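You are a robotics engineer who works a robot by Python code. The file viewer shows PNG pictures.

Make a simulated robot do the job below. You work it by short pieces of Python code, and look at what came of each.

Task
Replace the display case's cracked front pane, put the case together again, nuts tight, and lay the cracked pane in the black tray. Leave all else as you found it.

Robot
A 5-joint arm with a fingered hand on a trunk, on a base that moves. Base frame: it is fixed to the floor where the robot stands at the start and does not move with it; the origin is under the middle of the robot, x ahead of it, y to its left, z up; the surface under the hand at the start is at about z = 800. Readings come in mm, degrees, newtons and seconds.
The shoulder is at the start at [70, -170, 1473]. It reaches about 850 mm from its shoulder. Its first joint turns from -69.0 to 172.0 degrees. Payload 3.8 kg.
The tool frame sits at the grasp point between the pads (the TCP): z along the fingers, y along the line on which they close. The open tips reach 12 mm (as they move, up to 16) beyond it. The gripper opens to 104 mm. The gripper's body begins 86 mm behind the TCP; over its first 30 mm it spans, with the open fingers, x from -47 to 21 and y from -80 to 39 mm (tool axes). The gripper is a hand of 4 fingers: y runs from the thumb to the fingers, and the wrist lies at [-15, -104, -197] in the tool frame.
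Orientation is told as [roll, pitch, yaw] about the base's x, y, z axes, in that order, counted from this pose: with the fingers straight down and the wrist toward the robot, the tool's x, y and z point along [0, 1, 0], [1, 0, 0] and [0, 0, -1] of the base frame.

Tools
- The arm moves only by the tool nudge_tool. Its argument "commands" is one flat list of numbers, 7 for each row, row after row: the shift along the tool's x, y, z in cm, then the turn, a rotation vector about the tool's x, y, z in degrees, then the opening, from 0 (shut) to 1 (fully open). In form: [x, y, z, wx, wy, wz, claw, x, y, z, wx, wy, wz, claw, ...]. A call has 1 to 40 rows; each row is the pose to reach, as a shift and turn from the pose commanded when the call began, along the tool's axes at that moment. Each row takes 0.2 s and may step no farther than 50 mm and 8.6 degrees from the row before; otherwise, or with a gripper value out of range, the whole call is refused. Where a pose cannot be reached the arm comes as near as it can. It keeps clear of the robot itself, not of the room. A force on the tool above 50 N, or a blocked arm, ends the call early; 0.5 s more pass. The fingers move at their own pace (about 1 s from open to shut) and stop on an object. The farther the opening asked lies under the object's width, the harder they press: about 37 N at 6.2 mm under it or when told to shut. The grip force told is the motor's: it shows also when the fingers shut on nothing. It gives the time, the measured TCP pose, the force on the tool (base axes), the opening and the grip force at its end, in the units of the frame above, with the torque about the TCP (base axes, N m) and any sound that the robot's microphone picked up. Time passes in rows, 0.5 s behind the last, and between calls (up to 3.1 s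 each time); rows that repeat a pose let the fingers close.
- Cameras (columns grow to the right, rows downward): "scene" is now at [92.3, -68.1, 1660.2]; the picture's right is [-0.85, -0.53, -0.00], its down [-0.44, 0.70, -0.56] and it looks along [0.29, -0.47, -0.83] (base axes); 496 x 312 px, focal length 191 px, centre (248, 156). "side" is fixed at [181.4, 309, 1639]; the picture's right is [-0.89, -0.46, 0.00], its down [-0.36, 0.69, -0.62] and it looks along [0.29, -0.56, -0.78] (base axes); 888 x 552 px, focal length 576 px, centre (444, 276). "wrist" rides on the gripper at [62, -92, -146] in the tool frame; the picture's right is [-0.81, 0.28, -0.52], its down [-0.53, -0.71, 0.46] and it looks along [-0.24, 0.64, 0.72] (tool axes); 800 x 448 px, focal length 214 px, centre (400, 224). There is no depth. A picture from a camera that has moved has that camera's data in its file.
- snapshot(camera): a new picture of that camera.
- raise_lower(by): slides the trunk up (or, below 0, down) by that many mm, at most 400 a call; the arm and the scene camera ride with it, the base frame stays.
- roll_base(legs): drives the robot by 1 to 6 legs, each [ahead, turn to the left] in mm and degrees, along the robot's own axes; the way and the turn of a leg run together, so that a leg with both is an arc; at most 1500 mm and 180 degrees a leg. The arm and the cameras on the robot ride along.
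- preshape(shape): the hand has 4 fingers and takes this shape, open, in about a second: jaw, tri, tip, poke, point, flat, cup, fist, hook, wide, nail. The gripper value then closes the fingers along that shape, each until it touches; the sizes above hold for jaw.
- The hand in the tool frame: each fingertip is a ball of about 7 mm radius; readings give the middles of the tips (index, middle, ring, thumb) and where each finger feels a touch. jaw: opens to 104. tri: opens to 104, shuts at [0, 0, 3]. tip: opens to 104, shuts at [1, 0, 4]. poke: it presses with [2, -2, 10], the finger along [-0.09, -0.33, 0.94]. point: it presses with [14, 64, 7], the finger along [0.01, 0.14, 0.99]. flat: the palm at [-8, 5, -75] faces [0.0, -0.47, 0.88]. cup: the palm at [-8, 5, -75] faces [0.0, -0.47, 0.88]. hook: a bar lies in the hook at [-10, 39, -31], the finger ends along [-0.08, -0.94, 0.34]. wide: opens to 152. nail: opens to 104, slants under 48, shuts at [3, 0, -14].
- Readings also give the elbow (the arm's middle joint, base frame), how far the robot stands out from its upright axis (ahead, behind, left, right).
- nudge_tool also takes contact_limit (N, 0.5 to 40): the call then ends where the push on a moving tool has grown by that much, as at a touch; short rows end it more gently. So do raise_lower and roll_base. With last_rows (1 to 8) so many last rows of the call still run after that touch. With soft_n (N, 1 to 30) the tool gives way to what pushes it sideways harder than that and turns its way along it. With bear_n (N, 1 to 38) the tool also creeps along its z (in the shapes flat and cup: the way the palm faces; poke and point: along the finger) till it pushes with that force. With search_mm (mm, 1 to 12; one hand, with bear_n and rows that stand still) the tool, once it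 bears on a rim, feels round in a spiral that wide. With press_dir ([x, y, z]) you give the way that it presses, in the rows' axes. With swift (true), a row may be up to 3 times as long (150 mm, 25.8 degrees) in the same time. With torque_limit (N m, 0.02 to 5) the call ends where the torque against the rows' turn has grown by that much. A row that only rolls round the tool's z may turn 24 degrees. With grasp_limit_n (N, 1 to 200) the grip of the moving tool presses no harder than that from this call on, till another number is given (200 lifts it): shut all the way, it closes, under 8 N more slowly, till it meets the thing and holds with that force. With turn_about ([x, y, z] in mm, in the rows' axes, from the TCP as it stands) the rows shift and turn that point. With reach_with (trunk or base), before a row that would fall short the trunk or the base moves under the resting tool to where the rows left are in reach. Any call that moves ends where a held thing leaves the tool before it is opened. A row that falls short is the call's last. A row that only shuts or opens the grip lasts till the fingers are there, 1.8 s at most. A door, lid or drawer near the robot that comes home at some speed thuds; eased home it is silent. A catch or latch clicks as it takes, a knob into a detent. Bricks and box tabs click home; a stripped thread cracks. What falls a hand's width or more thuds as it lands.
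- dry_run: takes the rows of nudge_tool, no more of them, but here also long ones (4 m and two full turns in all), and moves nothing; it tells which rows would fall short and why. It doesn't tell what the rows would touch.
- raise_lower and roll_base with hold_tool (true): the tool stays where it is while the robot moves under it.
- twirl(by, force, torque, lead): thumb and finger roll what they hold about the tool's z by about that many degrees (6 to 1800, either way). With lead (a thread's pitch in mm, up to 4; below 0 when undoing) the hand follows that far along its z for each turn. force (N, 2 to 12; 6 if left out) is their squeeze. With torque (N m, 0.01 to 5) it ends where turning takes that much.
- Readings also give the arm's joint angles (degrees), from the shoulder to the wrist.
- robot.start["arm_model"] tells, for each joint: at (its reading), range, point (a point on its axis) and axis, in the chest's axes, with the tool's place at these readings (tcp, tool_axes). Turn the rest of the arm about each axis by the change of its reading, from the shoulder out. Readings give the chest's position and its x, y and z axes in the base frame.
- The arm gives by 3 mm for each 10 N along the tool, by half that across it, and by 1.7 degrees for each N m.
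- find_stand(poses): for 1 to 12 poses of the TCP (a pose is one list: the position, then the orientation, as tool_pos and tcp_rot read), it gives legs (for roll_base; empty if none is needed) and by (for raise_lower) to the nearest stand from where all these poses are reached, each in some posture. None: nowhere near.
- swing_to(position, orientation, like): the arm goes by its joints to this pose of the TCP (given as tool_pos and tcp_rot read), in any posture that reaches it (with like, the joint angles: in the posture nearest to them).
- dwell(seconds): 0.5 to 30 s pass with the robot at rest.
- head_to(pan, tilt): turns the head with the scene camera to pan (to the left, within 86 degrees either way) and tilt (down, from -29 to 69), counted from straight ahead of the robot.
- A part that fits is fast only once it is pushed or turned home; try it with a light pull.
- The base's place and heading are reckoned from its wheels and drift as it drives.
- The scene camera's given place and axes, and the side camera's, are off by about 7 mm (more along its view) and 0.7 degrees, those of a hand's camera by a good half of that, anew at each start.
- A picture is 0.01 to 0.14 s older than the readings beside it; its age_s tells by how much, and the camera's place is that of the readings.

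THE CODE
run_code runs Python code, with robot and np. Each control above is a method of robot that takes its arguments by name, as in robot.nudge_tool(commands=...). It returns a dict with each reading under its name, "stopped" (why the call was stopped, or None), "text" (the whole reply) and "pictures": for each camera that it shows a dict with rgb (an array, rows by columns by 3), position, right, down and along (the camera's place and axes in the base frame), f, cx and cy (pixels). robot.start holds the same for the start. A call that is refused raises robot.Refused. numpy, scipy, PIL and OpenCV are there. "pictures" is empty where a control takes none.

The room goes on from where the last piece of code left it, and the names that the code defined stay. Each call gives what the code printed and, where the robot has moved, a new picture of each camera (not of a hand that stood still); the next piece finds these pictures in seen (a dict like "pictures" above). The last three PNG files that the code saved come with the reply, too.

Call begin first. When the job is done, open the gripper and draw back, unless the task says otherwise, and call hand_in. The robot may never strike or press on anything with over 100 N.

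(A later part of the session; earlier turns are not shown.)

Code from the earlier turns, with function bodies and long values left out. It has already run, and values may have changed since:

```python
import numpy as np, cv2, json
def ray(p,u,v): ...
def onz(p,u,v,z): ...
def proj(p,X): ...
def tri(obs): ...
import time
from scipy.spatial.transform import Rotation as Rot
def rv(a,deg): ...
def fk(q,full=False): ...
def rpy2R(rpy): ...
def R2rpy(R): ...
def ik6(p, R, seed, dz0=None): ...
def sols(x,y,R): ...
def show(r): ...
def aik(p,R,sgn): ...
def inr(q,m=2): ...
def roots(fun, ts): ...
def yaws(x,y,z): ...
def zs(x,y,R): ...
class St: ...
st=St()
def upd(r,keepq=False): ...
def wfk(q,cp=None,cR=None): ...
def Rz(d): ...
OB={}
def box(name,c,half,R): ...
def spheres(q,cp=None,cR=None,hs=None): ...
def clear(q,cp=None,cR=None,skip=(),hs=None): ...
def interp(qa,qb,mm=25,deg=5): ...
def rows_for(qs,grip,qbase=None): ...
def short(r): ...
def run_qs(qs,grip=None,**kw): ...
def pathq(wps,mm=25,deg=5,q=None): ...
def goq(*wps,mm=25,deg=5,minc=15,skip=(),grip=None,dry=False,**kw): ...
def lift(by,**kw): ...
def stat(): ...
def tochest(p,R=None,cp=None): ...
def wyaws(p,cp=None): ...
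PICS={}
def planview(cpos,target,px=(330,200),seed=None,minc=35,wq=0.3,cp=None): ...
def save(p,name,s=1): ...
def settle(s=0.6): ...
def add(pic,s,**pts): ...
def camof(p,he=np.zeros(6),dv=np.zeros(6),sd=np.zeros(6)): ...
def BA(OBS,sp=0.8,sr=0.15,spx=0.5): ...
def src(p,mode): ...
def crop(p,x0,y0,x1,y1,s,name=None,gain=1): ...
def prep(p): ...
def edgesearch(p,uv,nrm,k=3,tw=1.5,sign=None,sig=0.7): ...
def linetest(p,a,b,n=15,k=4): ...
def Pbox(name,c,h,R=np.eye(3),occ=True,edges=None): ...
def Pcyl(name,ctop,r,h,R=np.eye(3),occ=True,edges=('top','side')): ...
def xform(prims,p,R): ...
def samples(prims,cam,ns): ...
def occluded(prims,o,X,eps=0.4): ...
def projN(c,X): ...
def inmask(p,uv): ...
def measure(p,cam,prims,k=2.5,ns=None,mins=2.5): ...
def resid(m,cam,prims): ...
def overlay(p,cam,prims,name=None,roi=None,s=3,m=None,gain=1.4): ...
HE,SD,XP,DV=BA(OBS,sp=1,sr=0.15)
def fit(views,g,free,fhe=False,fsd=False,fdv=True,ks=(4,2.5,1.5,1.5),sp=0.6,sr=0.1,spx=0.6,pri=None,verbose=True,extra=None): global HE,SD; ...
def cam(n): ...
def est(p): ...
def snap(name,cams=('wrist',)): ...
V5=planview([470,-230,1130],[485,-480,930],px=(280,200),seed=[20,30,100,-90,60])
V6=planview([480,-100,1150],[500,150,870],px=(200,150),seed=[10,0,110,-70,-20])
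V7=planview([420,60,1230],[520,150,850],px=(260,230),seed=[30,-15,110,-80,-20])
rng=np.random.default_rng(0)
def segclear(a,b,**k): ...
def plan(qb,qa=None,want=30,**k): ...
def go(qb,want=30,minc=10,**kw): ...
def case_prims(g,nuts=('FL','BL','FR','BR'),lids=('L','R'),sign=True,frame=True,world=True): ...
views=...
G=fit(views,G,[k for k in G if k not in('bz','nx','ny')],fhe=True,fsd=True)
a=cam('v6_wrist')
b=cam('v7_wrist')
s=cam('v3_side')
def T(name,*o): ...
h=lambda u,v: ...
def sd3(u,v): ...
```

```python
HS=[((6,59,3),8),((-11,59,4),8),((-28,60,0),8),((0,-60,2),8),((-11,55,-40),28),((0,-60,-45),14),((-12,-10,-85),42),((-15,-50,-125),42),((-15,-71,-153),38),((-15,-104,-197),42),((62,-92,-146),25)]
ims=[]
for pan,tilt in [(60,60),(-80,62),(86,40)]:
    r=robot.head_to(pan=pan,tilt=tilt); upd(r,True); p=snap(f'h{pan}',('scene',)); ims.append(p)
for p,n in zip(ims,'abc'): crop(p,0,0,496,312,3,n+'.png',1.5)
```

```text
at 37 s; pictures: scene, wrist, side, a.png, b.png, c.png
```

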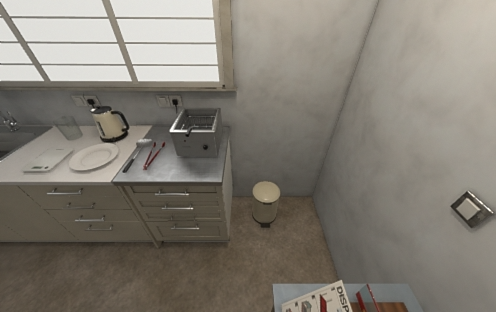

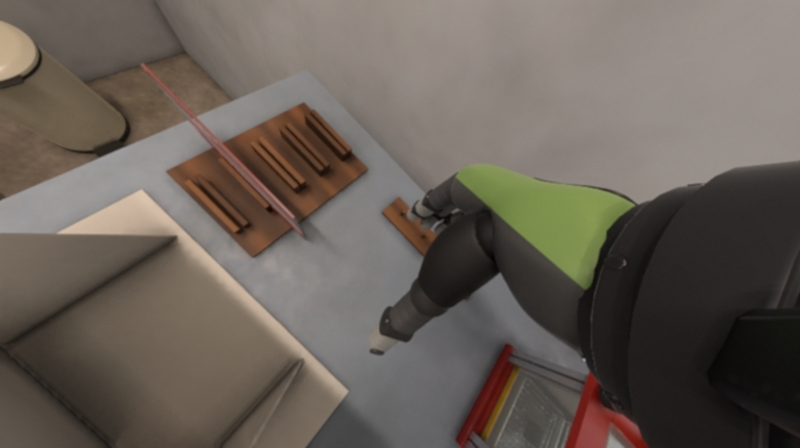

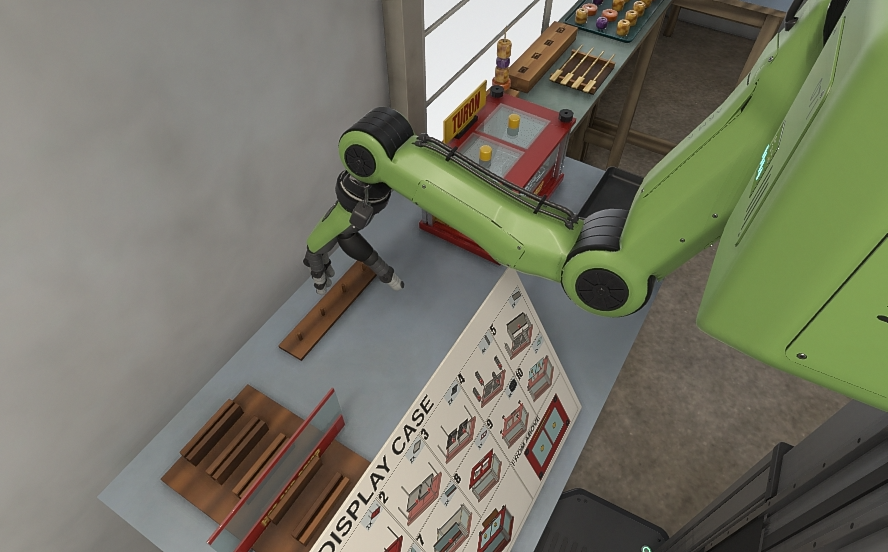

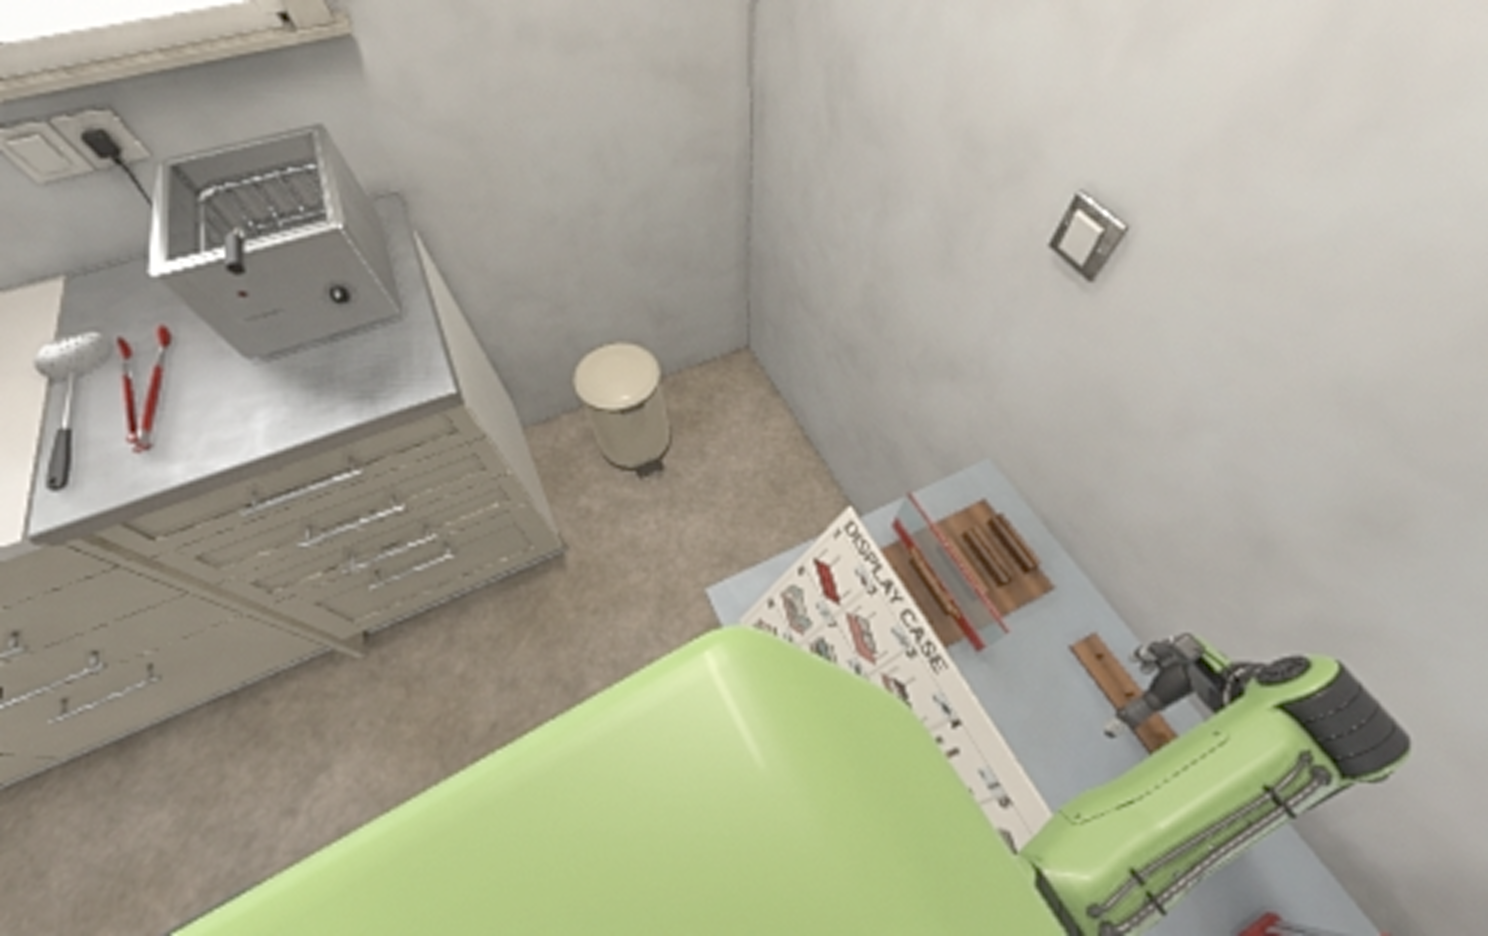

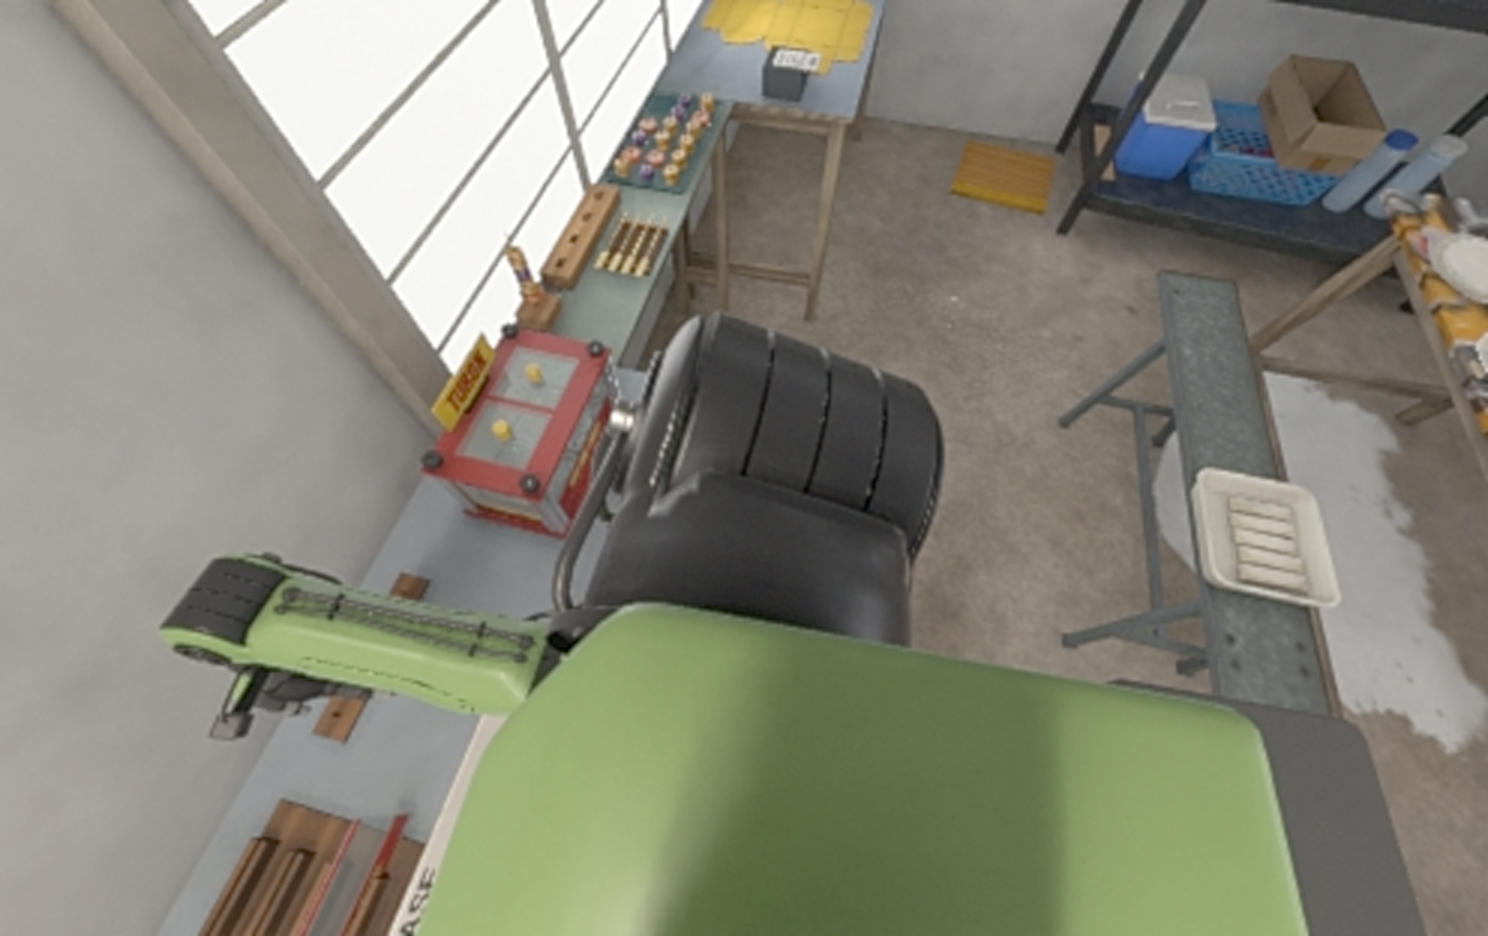

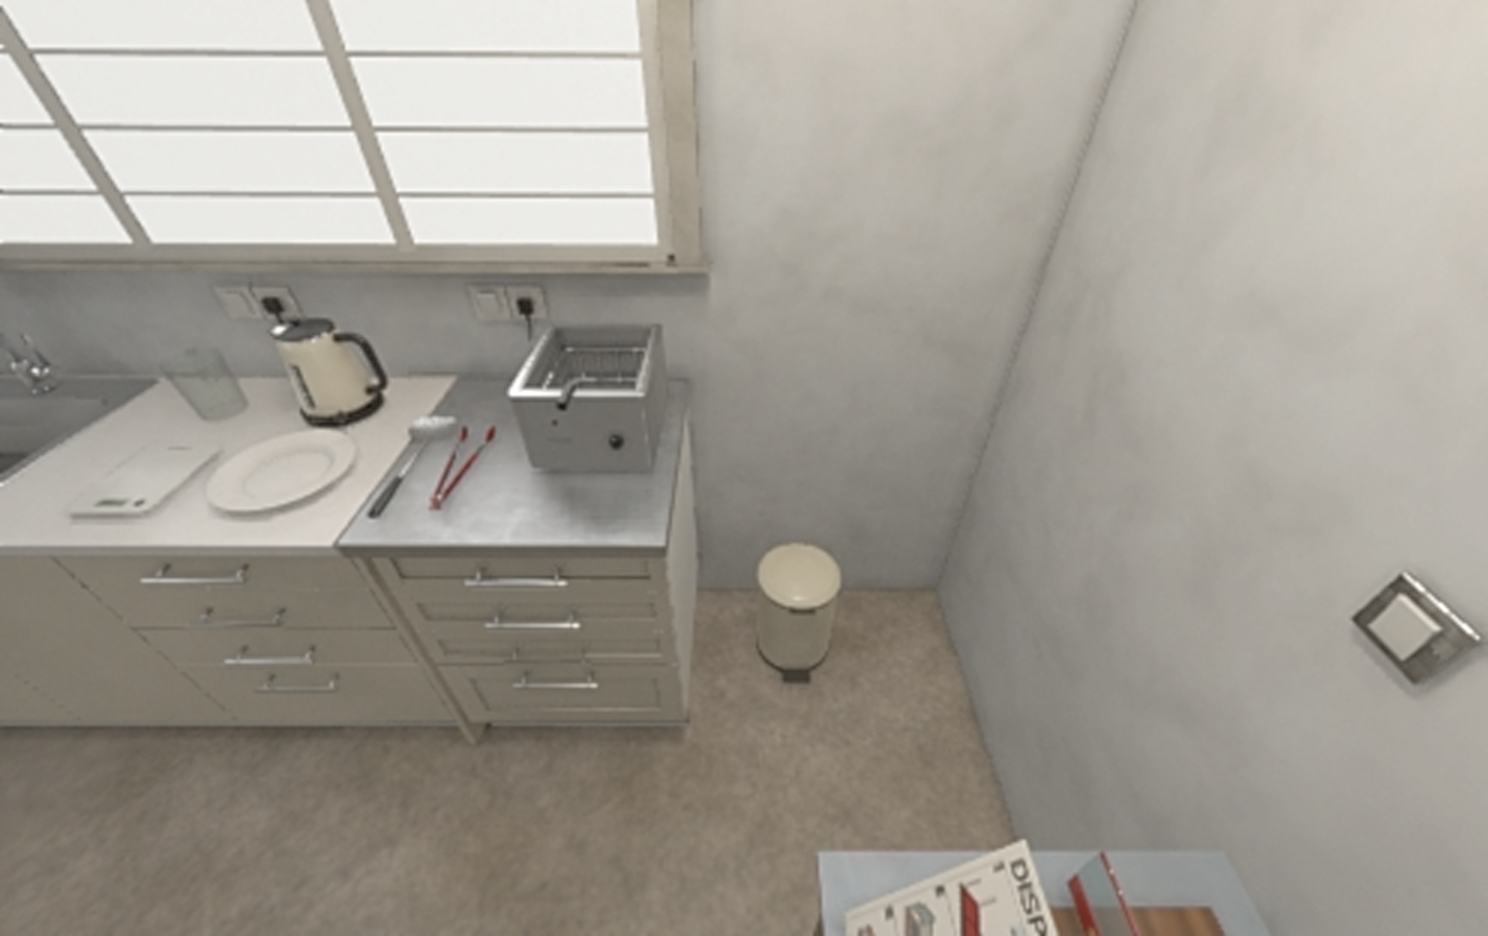

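```python
p=PICS['h-80_scene']
for n,u,v,z in [('bench foot1',1066,640,0),('bench foot2',1064,421,0),('bench top',1160,272,450),('bench top',1212,690,450),('table2 leg',810,318,0),('shelf',1062,232,0),('mat',1045,210,0)]: print(n,onz(p,u/3,v/3,z))
p=PICS['h86_scene']
for n,u,v,z in [('counter',688,724,0),('counter',0,726,0),('bin',795,682,0),('corner',938,590,0)]: print(n,onz(p,u/3,v/3,z))
r=robot.head_to(pan=-35,tilt=55); upd(r,True)
V8=planview([-150,-620,1080],[100,-100,400],px=(280,220),seed=[-50,40,60,-20,0])
print(plan(V8))
V9=planview([-150,-620,1080],[100,-100,400],px=(280,220),seed=[-20,40,40,-60,-60])
V10=planview([-150,-620,1080],[100,-100,400],px=(280,220),seed=[-30,60,30,-60,100])
```

```text
bench foot1 [-780.1 -559.9    0. ]
bench foot2 [ -838.  -1318.4     0. ]
bench top [ -917.7 -1565.6   450. ]
bench top [-830.7 -377.8  450. ]
table2 leg [   79.7 -1632.      0. ]
shelf [ -911.  -2291.3     0. ]
mat [ -850.1 -2421.2     0. ]
counter [-54.  930.4   0. ]
counter [-2112.9  1067.8     0. ]
bin [ 285.8 1043.     0. ]
corner [ 860.1 1367.8    0. ]
q [-63.   57.4  40.2  83.    9.4] cam [-149.2 -595.1 1111.5] px [231.4 195.3] tcp [   1.7 -564.7 1011.8] [-15.7 -13.1  51.6] (213.7, 'tray', 'hand1')
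[array([  4.5,  57.6, 108.6,  19.4, -40.9]), array([-63. ,  57.4,  40.2,  83. ,   9.4])]
q [-63.   57.4  40.2  83.    9.4] cam [-149.2 -595.1 1111.4] px [231.3 195.2] tcp [   1.8 -564.6 1011.8] [-15.8 -13.1  51.6] (213.7, 'tray', 'hand1')
q [-63.   57.4  40.2  82.9   9.5] cam [-149.1 -595.  1111.5] px [231.4 195.4] tcp [   1.7 -564.7 1011.7] [-15.7 -13.1  51.5] (213.5, 'tray', 'hand1')
at 40 s; pictures: scene, wrist, side
```

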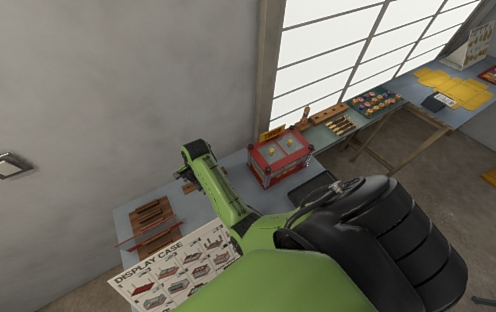

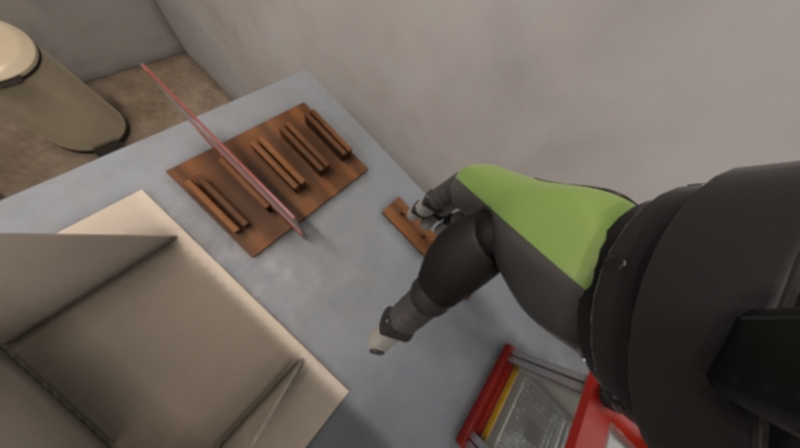

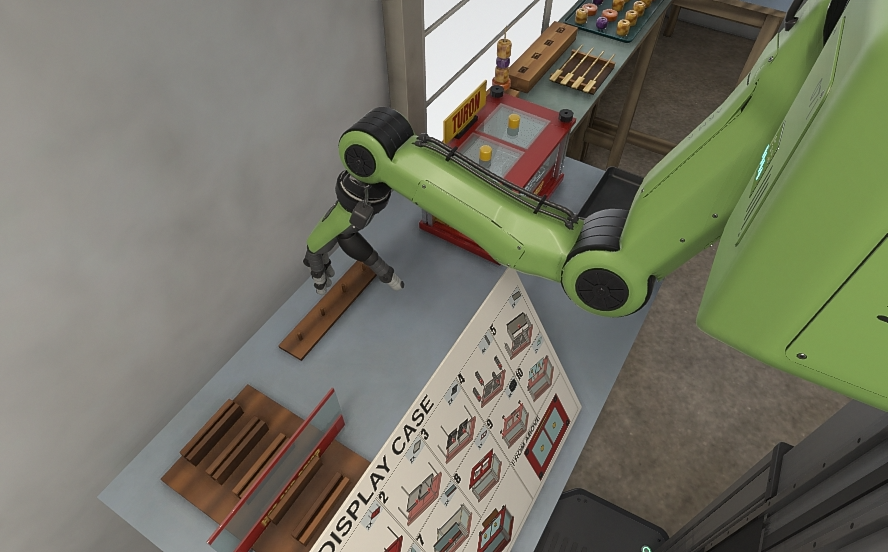

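```python
go(V6); go(V5); go(np.array([-40,75,95,-10,60.])); go(V8); settle(); stat(); p=snap('v8',('wrist','side'))
print(st.r['stands out'])
crop(p,0,0,600,448,2,'a.png',1.8)
V9=V8+np.array([10,-15,-10,-20,0]); print(wfk(V9)[0],clear(V9))
go(V9); settle(); stat(); p=snap('v9',('wrist','side')); crop(p,0,0,600,448,2,'b.png',1.8);print(st.r['stands out'])
```

```text
t 56.0 pos [  -0.1 -562.5 1009.9] rot [-16.0, -13.1, 51.3] F [-0.3, 0.4, 0.0] M [-0.02, 0.01, 0.0] w 103.9 gf 0.0 | cmd [   1.6 -563.5 1014.1] [-15.7 -13.1  51.6] dq [ 0.1 -0.4  0.4 -0.7 -0.3] chest [   0.     0.6 1489.1] ['mean force: [0.18, 0.02, 0.46]']
[272.0, 272.0, 309.0, 714.0]
[ -84.6 -571.5  911.3] (153.0, 'table', 'hand1')
t 58.3 pos [ -82.7 -568.2  906.2] rot [-18.8, 1.3, 27.2] F [0.1, -0.6, -0.4] M [-0.02, 0.0, -0.02] w 103.9 gf 0.0 | cmd [ -84.3 -572.1  908.6] [-18.7   1.6  27.2] dq [ 0.2 -0.5  0.3 -0.1 -0.6] chest [   0.3   -0.1 1486.5] ['mean force: [-0.1, -0.16, 0.0]']
[272.0, 272.0, 309.0, 623.0]
at 58 s; pictures: scene, wrist, side, a.png, b.png
```

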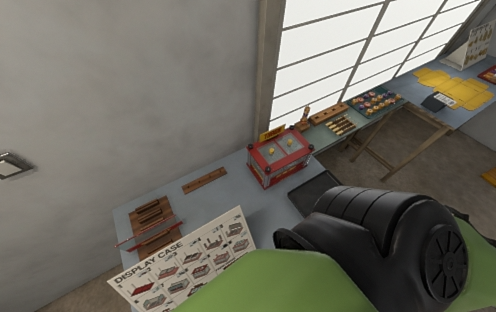

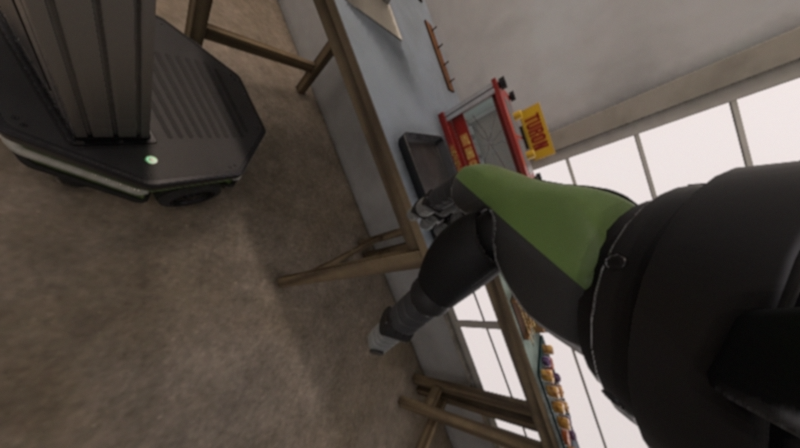

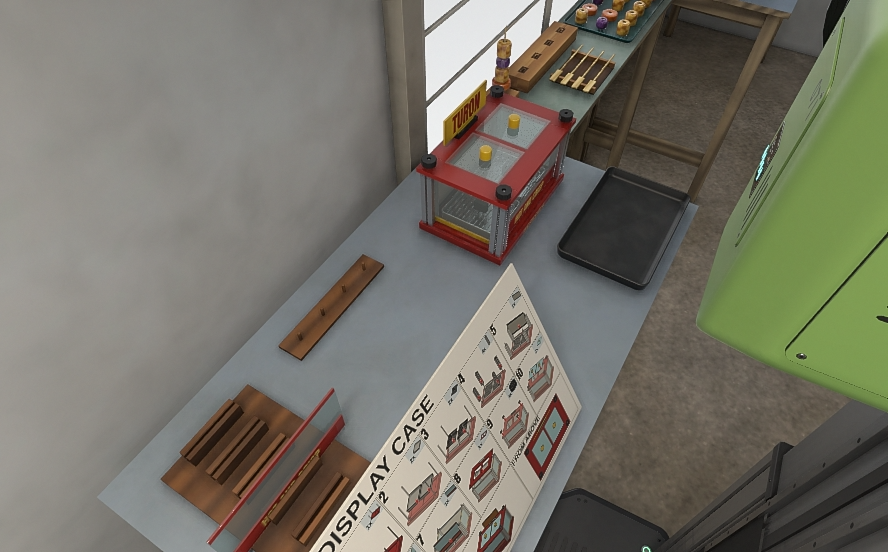

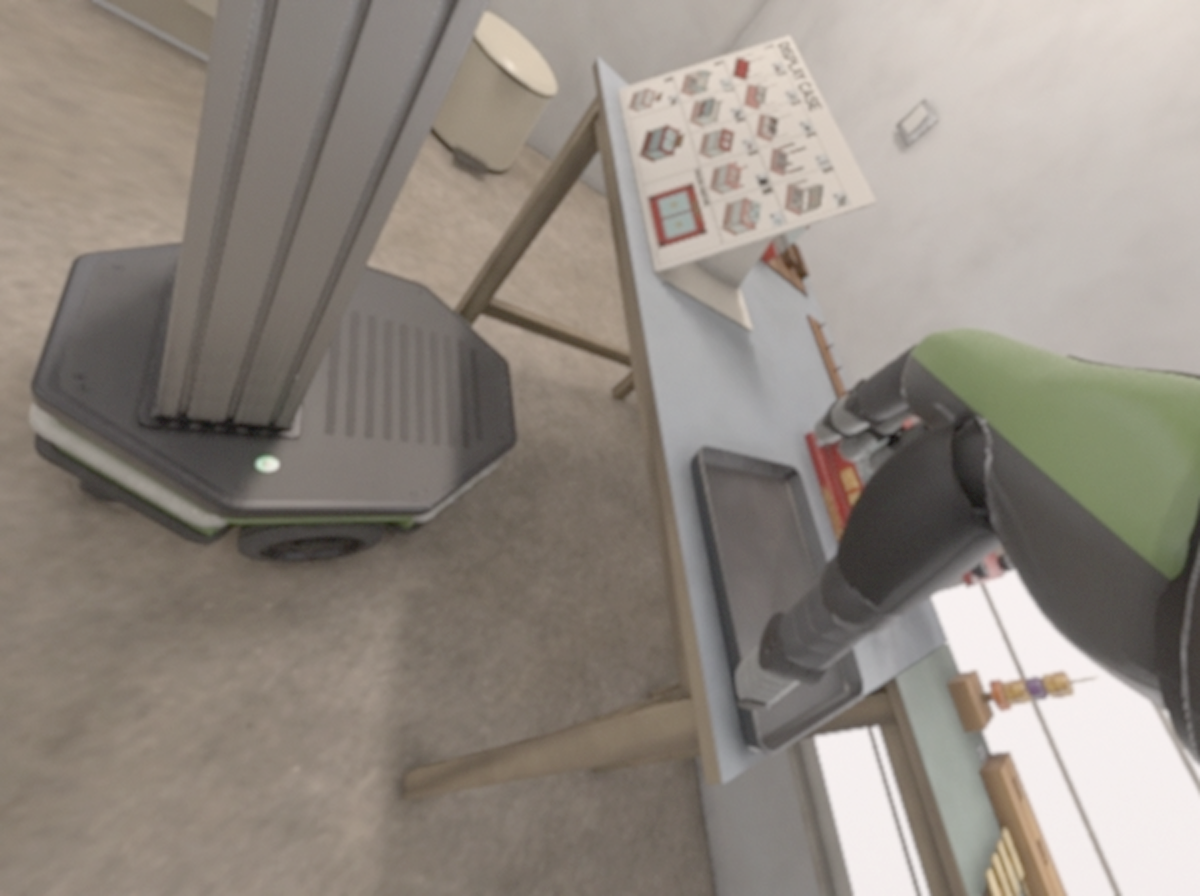

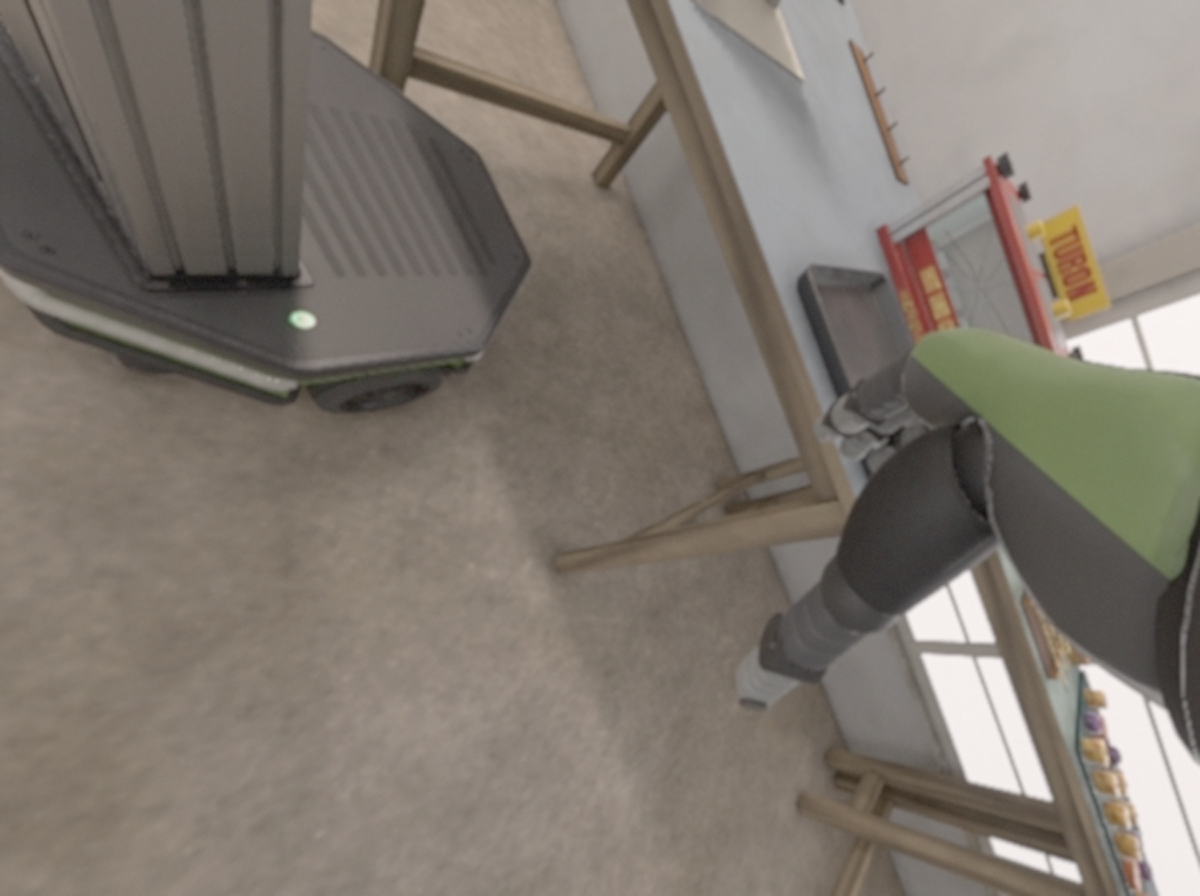

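```python
a=cam('v8_wrist');b=cam('v9_wrist')
print('leg FR foot',onz(a,*h(408,782),0),onz(b,*h(560,562),0))
print('leg BL foot',onz(a,*h(617,393),0),onz(b,*h(600,182),0))
T('crossbar at FL leg',(a,*h(488,306)),(b,*h(412,62)))
T('base c1',(a,*h(517,440)),(b,*h(531,261)))
T('base c2',(a,*h(507,365)),(b,*h(478,153)))
T('base c3',(a,*h(430,512)),(b,*h(482,350)))
T('base c4',(a,*h(228,512)),(b,*h(295,372)))
T('col FR',(a,*h(290,425)),(b,*h(298,275)))
T('col BR',(a,*h(158,415)),(b,*h(148,275)))
T('tray FLc',(a,*h(696,450)),(b,*h(801,268)))
T('sheet TR',(a,*h(875,201)),(cam('v3_side'),514,264))
print('sheet TL',tri([(a,*h(789,35)),(PICS['h60_scene'],851/3,506/3),(PICS['h86_scene'],1025/3,841/3)]))
print('table FR',onz(a,*h(722,783),803),'FL',onz(a,*h(598,57),803))
st.q=st.qm.copy()
for yaw in (-94.2,85.8,-4.2):
    print('yaw',yaw); R=rpy2R([0,0,yaw])
    print('      '+''.join(f'{y:>11d}' for y in range(-100,-801,-100)))
    for x in range(100,701,50):
        print(f'{x:5d} '+''.join(f"{'/'.join(str(round(t)) for t,q in zs(x,y,R)):>11s}" for y in range(-100,-801,-100)))
```

```text
leg FR foot [ 138.6 -646.6    0. ] [ 147.1 -646.5    0. ]
leg BL foot [703.6 286.    0. ] [704.6 275.5  -0. ]
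crossbar at FL leg [229.9 279.5 215. ] [[-0.0, 0.1], [-0.0, -0.2]]
base c1 [ 238.8 -107.4  266. ] [[-0.2, 0.4], [0.1, -0.5]]
base c2 [236.9  84.1 263.7] [[0.2, -0.6], [0.1, 0.9]]
base c3 [ 107.8 -246.1  232.4] [[0.2, -0.3], [-0.1, 0.3]]
base c4 [ -98.6 -230.7  200.3] [[0.6, -0.5], [-0.2, 0.6]]
col FR [ -64.2 -142.3  293.7] [[-0.6, 0.7], [0.2, -0.9]]
col BR [-166.9 -109.4  229. ] [[-0.1, 0.1], [0.0, -0.1]]
tray FLc [ 152.8 -409.9  816.4] [[0.1, -0.4], [-0.1, 0.5]]
sheet TR [ 318.5 -153.4 1066.9] [[0.1, 0.0], [0.0, 0.3]]
sheet TL (array([ 342.7,  264. , 1067.3]), [array([-0.2, -0.1]), array([-1. , -0.9]), array([1.3, 1.8])])
table FR [ 105.  -688.9  803. ] FL [174.1 341.9 803. ]
yaw -94.2
             -100       -200       -300       -400       -500       -600       -700       -800
  100                                                    -556       -660                    47
  150                                         -467       -580       -670                    40
  200                                         -472       -587       -668                    25
  250                                         -461       -581       -656                     1
  300                                                    -564       -635                   -34
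  350                                                    -534       -603                   -88
  400                                                    -485       -557                  -197
  450                                                    -402       -490  -447/-126           
  500                                                          -351/-226                      
  550                                                                                         
  600                                                                                         
  650                                                                                         
  700                                                                                         
yaw 85.8
             -100       -200       -300       -400       -500       -600       -700       -800
  100                     72                                                                  
  150                     90                                                                  
  200                     91                                                                  
  250                -378/77                                                                  
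  300                -342/47                                                                  
  350                -282/-9       -383                                                       
  400                           -327/84       -356       -321                                 
  450                          -227/-14    -279/71       -220                                 
  500                                                                                         
  550                                                                                         
  600                                                                                         
  650                                                                                         
  700                                                                                         
yaw -4.2
             -100       -200       -300       -400       -500       -600       -700       -800
  100        -572                  -692       -658       -624       -571       -476           
  150        -527                  -650       -626       -601       -555       -468           
  200                   -818       -584       -583       -571       -533       -451           
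  250              -794/-462       -483       -532       -536       -505       -427           
  300                              -395       -480       -498       -473       -396           
  350                              -364       -436       -459       -437    -357/63           
  400                              -353       -403       -422       -398       -306           
  450                              -346       -376       -386       -355       -234           
  500                              -338       -350       -348       -304                      
  550                                         -322       -305       -237                      
  600                                         -288       -252                                 
  650                                                    -167                                 
  700                     47
at 58 s; pictures: none, as the robot has not moved
```

```python
TH=-4.2; RT=Rz(TH)
def uv2w(u,v,z): return RT@np.array([u,v,z],float)
def tbox(name,u0,u1,v0,v1,z0,z1): box(name,uv2w((u0+u1)/2,(v0+v1)/2,(z0+z1)/2),[(u1-u0)/2,(v1-v0)/2,(z1-z0)/2],RT)
OB.clear()
tbox('table',150,716,-680,362,740,803)
tbox('case',429,613,-602,-318,803,983)
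tbox('sign',592,600,-535,-385,960,1026)
ang=np.degrees(np.arctan2(327-187,1067-803))
box('sheet',uv2w(257,79,935),[3,211,150],RT@rv([0,1,0],ang))
box('sheetback',uv2w(305,79,870),[50,170,70],RT)
tbox('sheetbase',187,375,-130,292,803,807)
tbox('newpane',474,481,88,323,810,931)
tbox('rack',408,654,118,294,803,838)
tbox('pegs',613,664,-212,37,803,825)
tbox('tray',182,358,-695,-397,803,822)
tbox('wall',740,840,-2000,2000,0,2400)
tbox('skewer',590,700,-800,-700,750,1030)
def spheres(q,cp=None,cR=None,hs=None):
    cp=st.cp if cp is None else cp; cR=st.cR if cR is None else cR
    p,R,pts=fk(q,True); out=[(p+R@np.array(c),r_,'hand%d'%i) for i,(c,r_) in enumerate(hs or st.hs)]
    for t in np.linspace(0,1,9): out.append((pts[2]*(1-t)+pts[3]*t,54 if t<.2 else 44,'fore')); out.append((pts[1]*(1-t)+pts[2]*t,62,'upper'))
    return [(cp+cR@c,r_,n) for c,r_,n in out]
st.hs=HS
def chestclear(cp,cR):
    pts=np.array([[x,y,z] for x in(-150,0,140) for y in(-130,0,130) for z in(-340,-200)]); Cc=cp+pts@cR.T; best=1e9
    for k,(c,h_,R) in OB.items():
        d=np.abs((Cc-c)@R)-h_; best=min(best,(np.linalg.norm(np.maximum(d,0),axis=1)+np.minimum(d.max(1),0)).min())
    return best
def stand_sols(B,p,R,skip=('case','table','sign'),zmax=1486):
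    cR=Rz(B[2]); rel=cR.T@(np.array(p,float)-[B[0],B[1],0]); out=[]
    for z,q in zs(rel[0],rel[1],cR.T@R):
        cz=p[2]-z
        if cz>zmax or q[1]<-3: continue
        cp=np.array([B[0],B[1],cz]); out.append((round(cz),np.round(q).astype(int).tolist(),clear(q,cp,cR,skip=skip),round(chestclear(cp,cR))))
    return out
CC=np.array([G['cx'],G['cy'],957])
for th in (0,10,20,30,40):
    B=(0,0,th); print('heading',th)
    for nm,p,yaw in [('pick-94',CC,-94.2),('pick86',CC,85.8),('mid-94',uv2w(487,-148,808),-94.2),('mid86',uv2w(487,-148,808),85.8),('front-4',uv2w(265,-255,808),-4.2),('front176',uv2w(265,-255,808),175.8)]:
        s=stand_sols(B,p,rpy2R([0,0,yaw]),skip=('table','sign','case') if nm[0]=='p' else ('table',))
        if s: print('   ',nm,s)
```

```text
heading 0
    front-4 [(1275, [-50, 43, 134, -48, 47], (75.7, 'sheet', 'hand10'), 92)]
heading 10
    pick86 [(1212, [-60, 115, 44, 86, 49], (147.7, 'skewer', 'fore'), 46)]
    mid86 [(1048, [-38, 133, 110, 33, 74], (25.2, 'case', 'fore'), 32), (805, [-10, 143, 99, 65, 95], (14.2, 'sheet', 'upper'), 135)]
heading 20
    mid86 [(1185, [-55, 116, 105, 23, 60], (25.2, 'case', 'fore'), 22)]
heading 30
    mid86 [(1252, [-61, 100, 98, 22, 52], (25.2, 'case', 'fore'), 46)]
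heading 40
    mid-94 [(1427, [-9, 27, 79, -95, 132], (-26.3, 'sheet', 'fore'), 126)]
at 58 s; pictures: none, as the robot has not moved
```

```python
for th in (0,5,10,15,20,30):
    cR=Rz(th); rel=cR.T@CC
    print(th,rel,[(round(t),np.round(q)) for t,q in zs(rel[0],rel[1],cR.T@rpy2R([0,0,-94.2]))])
    print('    ',[(z,[(round(t),np.round(q).astype(int).tolist()) for t,q in yaws(rel[0],rel[1],z)]) for z in (-400,-480,-530)])
print(st.cR, Rz(10))
```

```text
0 [ 485.7 -497.   957. ] []
     [(-400, [(-81, [16, 37, 88, -96, 73])]), (-480, [(-69, [11, 34, 80, -76, 66])]), (-530, [(-61, [10, 32, 71, -63, 60])])]
5 [ 440.6 -537.4  957. ] [(-449, array([ 14.,  38.,  79., -95.,  89.]))]
     [(-400, [(-111, [19, 40, 80, -108, 94]), (-18, [-58, 109, 90, -11, 124])]), (-480, [(-91, [11, 38, 77, -86, 84])]), (-530, [(-77, [7, 36, 71, -69, 75])])]
10 [ 392.  -573.8  957. ] [(-536, array([ 10.,  37.,  63., -80.,  95.]))]
     [(-400, [(10, [-53, 97, 75, 21, 89])]), (-480, []), (-530, [(-108, [11, 37, 63, -83, 98])])]
15 [ 340.5 -605.8  957. ] [(-595, array([ 10.,  37.,  48., -67., 100.]))]
     [(-400, [(23, [-54, 93, 63, 40, 74])]), (-480, []), (-530, [])]
20 [ 286.4 -633.1  957. ] [(-633, array([ 13.,  37.,  30., -54., 102.]))]
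     [(-400, [(30, [-57, 90, 54, 53, 66])]), (-480, [(-38, [-56, 83, 80, -12, 114]), (-22, [-53, 80, 74, 3, 97])]), (-530, [])]
30 [ 172.1 -673.3  957. ] []
     [(-400, [(32, [-60, 82, 39, 69, 55])]), (-480, [(0, [-53, 72, 49, 41, 71])]), (-530, [(-57, [-54, 68, 72, -15, 116]), (-26, [-49, 65, 57, 16, 86])])]
[[ 1.  0.  0.]
 [ 0.  1. -0.]
 [ 0.  0.  1.]] [[ 1.  -0.2  0. ]
 [ 0.2  1.   0. ]
 [ 0.   0.   1. ]]
at 58 s; pictures: none, as the robot has not moved
```

```python
OCT=np.array([[272,-110],[272,110],[112,272],[100,309],[-100,309],[-112,272],[-272,110],[-272,-110],[-112,-272],[-100,-309],[100,-309],[112,-272]],float)
COL=np.array([[-45,-150],[-45,150],[-200,150],[-200,-150]],float)
LEGS=[(225,290),(150,-648),(400,275),(350,-662),(-790,-560)]
def baseclear(B):
    R=Rz(B[2])[:2,:2]; poly=(OCT@R.T+B[:2]).astype(np.float32)
    d=min(-cv2.pointPolygonTest(poly,(float(x),float(y)),True)-28 for x,y in LEGS)
    col=(COL@R.T+B[:2])@RT[:2,:2]; 
    return round(min(d,150-col[:,0].max()))
print(baseclear((0,0,0)),baseclear((0,0,20)),baseclear((0,0,45)))
t=time.time(); res=[]
parks={'mid':[(uv2w(487,-148,808),d) for d in(-8,0,8)],'front':[(uv2w(265,-255,808),90+d) for d in(-8,0,8)]}
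for bx in (-100,-50,0,40):
  for by in (-150,-100,-50,0,50):
    for th in range(-30,31,5):
        B=(bx,by,th)
        if baseclear(B)<15: continue
        for gy in (-94.2,85.8):
            s=[o for o in stand_sols(B,CC,rpy2R([0,0,gy]),zmax=1440) if o[3]>25 and o[2][0]>25]
            if not s: continue
            for nm,L in parks.items():
                for p,d in L:
                    for dd in ((d,) if nm=='mid' else (d,d-180)):
                        s2=[o for o in stand_sols(B,p,rpy2R([0,0,gy+dd]),skip=('table',),zmax=1470) if o[3]>25 and o[2][0]>15]
                        if s2: res.append((B,gy,nm,dd,s[0],s2[0]))
print(time.time()-t,len(res))
for r_ in res: print(r_)
```

```text
65 60 64
35.89196062088013 45
((-100, -150, 30), 85.8, 'mid', -8, (1306, [-60, 102, 54, 67, 54], (147.7, 'skewer', 'fore'), 160), (1074, [-41, 127, 105, 19, 91], (23.2, 'case', 'fore'), 50))
((-100, -150, 30), 85.8, 'mid', 0, (1306, [-60, 102, 54, 67, 54], (147.7, 'skewer', 'fore'), 160), (1056, [-40, 129, 102, 28, 87], (23.5, 'case', 'fore'), 56))
((-100, -150, 30), 85.8, 'mid', 8, (1306, [-60, 102, 54, 67, 54], (147.7, 'skewer', 'fore'), 160), (1032, [-38, 131, 99, 37, 82], (25.1, 'case', 'fore'), 58))
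((-100, -100, 25), 85.8, 'mid', -8, (1238, [-58, 108, 44, 79, 56], (147.7, 'skewer', 'fore'), 111), (1055, [-40, 129, 102, 26, 89], (24.0, 'case', 'fore'), 62))
((-100, -100, 25), 85.8, 'mid', 0, (1238, [-58, 108, 44, 79, 56], (147.7, 'skewer', 'fore'), 111), (1032, [-38, 130, 99, 35, 85], (24.2, 'case', 'fore'), 64))
((-100, -100, 25), 85.8, 'mid', 8, (1238, [-58, 108, 44, 79, 56], (147.7, 'skewer', 'fore'), 111), (999, [-36, 133, 95, 45, 81], (25.6, 'case', 'fore'), 57))
((-100, -100, 30), 85.8, 'mid', -8, (1266, [-60, 101, 41, 80, 53], (147.7, 'skewer', 'fore'), 134), (1129, [-47, 119, 100, 20, 82], (24.2, 'case', 'fore'), 54))
((-100, -100, 30), 85.8, 'mid', 0, (1266, [-60, 101, 41, 80, 53], (147.7, 'skewer', 'fore'), 134), (1118, [-47, 121, 97, 28, 77], (25.2, 'case', 'fore'), 54))
((-100, -100, 30), 85.8, 'mid', 8, (1266, [-60, 101, 41, 80, 53], (147.7, 'skewer', 'fore'), 134), (1105, [-47, 123, 94, 36, 72], (28.2, 'case', 'fore'), 54))
((-100, -50, 15), -94.2, 'front', 98, (1370, [23, 41, 68, -98, 90], (132.1, 'wall', 'hand10'), 199), (1238, [-50, 61, 138, -55, 69], (89.5, 'sheet', 'hand10'), 119))
((-100, 0, 15), -94.2, 'front', 98, (1407, [26, 42, 52, -84, 88], (132.1, 'wall', 'hand10'), 220), (1321, [-48, 51, 118, -37, 60], (89.5, 'sheet', 'hand10'), 179))
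((-100, 50, 15), -94.2, 'front', 90, (1405, [32, 45, 39, -75, 83], (132.1, 'wall', 'hand10'), 222), (1394, [-41, 41, 100, -27, 56], (75.7, 'sheet', 'hand10'), 216))
((-100, 50, 15), -94.2, 'front', 98, (1405, [32, 45, 39, -75, 83], (132.1, 'wall', 'hand10'), 222), (1354, [-48, 52, 106, -25, 61], (89.5, 'sheet', 'hand10'), 198))
((-50, -150, 25), 85.8, 'mid', -8, (1342, [-61, 103, 66, 57, 51], (147.7, 'skewer', 'fore'), 142), (1033, [-34, 134, 116, 16, 96], (22.2, 'case', 'fore'), 30))
((-50, -150, 25), 85.8, 'mid', 8, (1342, [-61, 103, 66, 57, 51], (147.7, 'skewer', 'fore'), 142), (895, [-19, 141, 106, 46, 95], (18.6, 'case', 'fore'), 45))
((-50, -100, 10), 85.8, 'front', -82, (1194, [-52, 123, 62, 72, 60], (147.7, 'skewer', 'fore'), 57), (1321, [-41, 17, 127, -50, 22], (89.5, 'sheet', 'hand10'), 149))
((-50, -100, 30), 85.8, 'mid', -8, (1340, [-64, 96, 51, 69, 47], (147.7, 'skewer', 'fore'), 125), (1169, [-50, 114, 109, 11, 76], (24.2, 'case', 'fore'), 27))
((-50, -50, 10), -94.2, 'front', 98, (1354, [19, 39, 82, -105, 90], (132.1, 'wall', 'hand10'), 155), (1260, [-49, 45, 137, -53, 49], (89.5, 'sheet', 'hand10'), 111))
((-50, -50, 10), 85.8, 'front', -82, (1136, [-52, 123, 46, 88, 59], (147.8, 'skewer', 'fore'), 29), (1260, [-49, 45, 137, -53, 49], (89.5, 'sheet', 'hand10'), 111))
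((-50, 0, 10), -94.2, 'front', 98, (1417, [19, 40, 65, -89, 89], (132.1, 'wall', 'hand10'), 186), (1328, [-49, 44, 120, -36, 49], (89.5, 'sheet', 'hand10'), 145))
((-50, 50, 5), -94.2, 'front', 82, (1310, [30, 43, 69, -98, 77], (132.1, 'wall', 'hand10'), 147), (1382, [-39, 35, 107, -35, 47], (61.8, 'sheet', 'hand10'), 181))
((-50, 50, 5), -94.2, 'front', 90, (1310, [30, 43, 69, -98, 77], (132.1, 'wall', 'hand10'), 147), (1306, [-49, 54, 121, -38, 62], (75.7, 'sheet', 'hand10'), 145))
((-50, 50, 5), -94.2, 'front', 98, (1310, [30, 43, 69, -98, 77], (132.1, 'wall', 'hand10'), 147), (1297, [-53, 61, 121, -32, 62], (89.5, 'sheet', 'hand10'), 141))
((-50, 50, 10), -94.2, 'front', 90, (1439, [24, 41, 50, -77, 86], (132.1, 'wall', 'hand10'), 200), (1406, [-42, 36, 100, -24, 47], (75.7, 'sheet', 'hand10'), 185))
((-50, 50, 10), -94.2, 'front', 98, (1439, [24, 41, 50, -77, 86], (132.1, 'wall', 'hand10'), 200), (1356, [-50, 49, 109, -24, 53], (89.5, 'sheet', 'hand10'), 160))
((0, -50, 5), 85.8, 'front', -82, (1214, [-55, 123, 61, 74, 54], (147.7, 'skewer', 'fore'), 57), (1282, [-52, 34, 136, -47, 35], (89.5, 'sheet', 'hand10'), 87))
((0, -50, 10), 85.8, 'front', -82, (1266, [-60, 115, 59, 71, 50], (147.7, 'skewer', 'fore'), 69), (1456, [-41, 17, 96, -19, 21], (89.5, 'sheet', 'hand10'), 158))
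((0, -50, 15), 85.8, 'mid', 8, (1300, [-63, 109, 57, 70, 46], (147.7, 'skewer', 'fore'), 78), (1050, [-38, 133, 112, 32, 72], (28.2, 'case', 'fore'), 26))
((0, 0, 5), -94.2, 'front', 90, (1406, [14, 38, 79, -95, 89], (132.1, 'wall', 'hand10'), 145), (1450, [-39, 21, 96, -21, 28], (75.7, 'sheet', 'hand10'), 165))
((0, 0, 5), -94.2, 'front', 98, (1406, [14, 38, 79, -95, 89], (132.1, 'wall', 'hand10'), 145), (1331, [-52, 40, 122, -33, 41], (89.5, 'sheet', 'hand10'), 110))
((0, 0, 10), 85.8, 'mid', 0, (1212, [-60, 115, 44, 86, 49], (147.7, 'skewer', 'fore'), 46), (1048, [-38, 133, 110, 33, 74], (25.2, 'case', 'fore'), 32))
((0, 0, 10), 85.8, 'mid', 8, (1212, [-60, 115, 44, 86, 49], (147.7, 'skewer', 'fore'), 46), (847, [-15, 142, 100, 64, 85], (22.7, 'case', 'fore'), 93))
((0, 0, 10), 85.8, 'front', -82, (1212, [-60, 115, 44, 86, 49], (147.7, 'skewer', 'fore'), 46), (1421, [-46, 28, 102, -20, 33], (89.5, 'sheet', 'hand10'), 144))
((0, 50, 0), -94.2, 'front', 82, (1323, [24, 40, 79, -101, 78], (132.1, 'wall', 'hand10'), 118), (1395, [-41, 31, 106, -31, 40], (61.8, 'sheet', 'hand10'), 152))
((0, 50, 0), -94.2, 'front', 90, (1323, [24, 40, 79, -101, 78], (132.1, 'wall', 'hand10'), 118), (1317, [-51, 49, 122, -35, 52], (75.7, 'sheet', 'hand10'), 115))
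((0, 50, 0), -94.2, 'front', 98, (1323, [24, 40, 79, -101, 78], (132.1, 'wall', 'hand10'), 118), (1301, [-55, 57, 123, -30, 54], (89.5, 'sheet', 'hand10'), 108))
((40, -100, 5), 85.8, 'front', -82, (1300, [-58, 120, 78, 55, 49], (147.7, 'skewer', 'fore'), 72), (1400, [-48, 8, 113, -28, 9], (89.5, 'sheet', 'hand10'), 119))
((40, -50, 0), 85.8, 'front', -90, (1233, [-55, 125, 69, 68, 51], (147.7, 'skewer', 'fore'), 43), (1466, [-39, 10, 95, -19, 13], (75.7, 'sheet', 'hand10'), 147))
((40, -50, 0), 85.8, 'front', -82, (1233, [-55, 125, 69, 68, 51], (147.7, 'skewer', 'fore'), 43), (1260, [-56, 34, 141, -47, 31], (89.5, 'sheet', 'hand10'), 55))
((40, -50, 5), -94.2, 'front', 98, (1404, [5, 37, 94, -104, 94], (132.2, 'wall', 'hand10'), 108), (1379, [-51, 20, 116, -28, 21], (89.5, 'sheet', 'hand10'), 96))
((40, -50, 5), 85.8, 'front', -82, (1285, [-60, 118, 67, 65, 47], (147.7, 'skewer', 'fore'), 54), (1379, [-51, 20, 116, -28, 21], (89.5, 'sheet', 'hand10'), 96))
((40, -50, 10), 85.8, 'mid', 0, (1320, [-63, 111, 65, 64, 44], (147.7, 'skewer', 'fore'), 59), (880, [-11, 142, 118, 45, 95], (19.6, 'case', 'fore'), 60))
((40, 0, 0), -94.2, 'front', 90, (1364, [13, 38, 91, -104, 86], (132.2, 'wall', 'hand10'), 99), (1387, [-48, 26, 112, -28, 29], (75.7, 'sheet', 'hand10'), 109))
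((40, 0, 0), -94.2, 'front', 98, (1364, [13, 38, 91, -104, 86], (132.2, 'wall', 'hand10'), 99), (1316, [-56, 40, 126, -33, 37], (89.5, 'sheet', 'hand10'), 76))
((40, 0, 5), 85.8, 'front', -82, (1249, [-61, 117, 54, 77, 46], (147.7, 'skewer', 'fore'), 36), (1390, [-52, 30, 110, -22, 31], (89.5, 'sheet', 'hand10'), 102))
at 58 s; pictures: none, as the robot has not moved
```

```python
HS_SM=[((6,25,3),8),((-11,25,4),8),((-28,25,0),8),((0,-25,2),8),((-11,35,-40),28),((0,-45,-45),14),((-12,-10,-85),42),((-15,-50,-125),42),((-15,-71,-153),38),((-15,-104,-197),42),((62,-92,-146),25)]
print('       '+''.join(f'{v:>16d}' for v in range(20,-281,-50)))
for u in range(420,661,40):
    line=f'{u:5d}  '
    for v in range(20,-281,-50):
        p=uv2w(u,v,820); best=None
        for cz in (1486,1440,1400,1350,1300,1250):
            cp=np.array([0,0,cz])
            for t,q in roots(lambda t:(p-cp,rpy2R([0,0,t])),np.arange(-90,61,6.)):
                if q[1]<-8: continue
                c=clear(q,cp,np.eye(3),skip=('table','pegs'),hs=HS_SM)
                if best is None or c[0]>best[0]: best=(c[0],cz,round(t))
        line+=f"{'' if best is None else '%d,%d,%d'%best:>16s}"
    print(line)
```

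```text
20             -30             -80            -130            -180            -230            -280
  420                                        -30,1440,6     -21,1486,-1       9,1486,-7     36,1350,-17     -9,1486,-19
  460                                        -29,1440,5     -18,1350,-2      12,1486,-7     37,1250,-23    -12,1400,-24
  500                       -31,1486,11      -29,1440,5     -16,1250,-2     17,1250,-13     37,1250,-23    -12,1440,-22
  540                       -17,1486,11      -24,1486,4     -15,1250,-3     20,1250,-12     37,1250,-22    -12,1400,-24
  580                        26,1486,10       11,1486,4       9,1486,-2      27,1486,-8     37,1250,-21    -12,1400,-24
  620                        22,1440,10        8,1440,4       7,1440,-3      24,1440,-9     36,1300,-19    -10,1250,-29
  660                         15,1400,9        5,1400,3       3,1400,-3      17,1400,-9     21,1250,-19      1,1250,-27
at 58 s; pictures: none, as the robot has not moved
```

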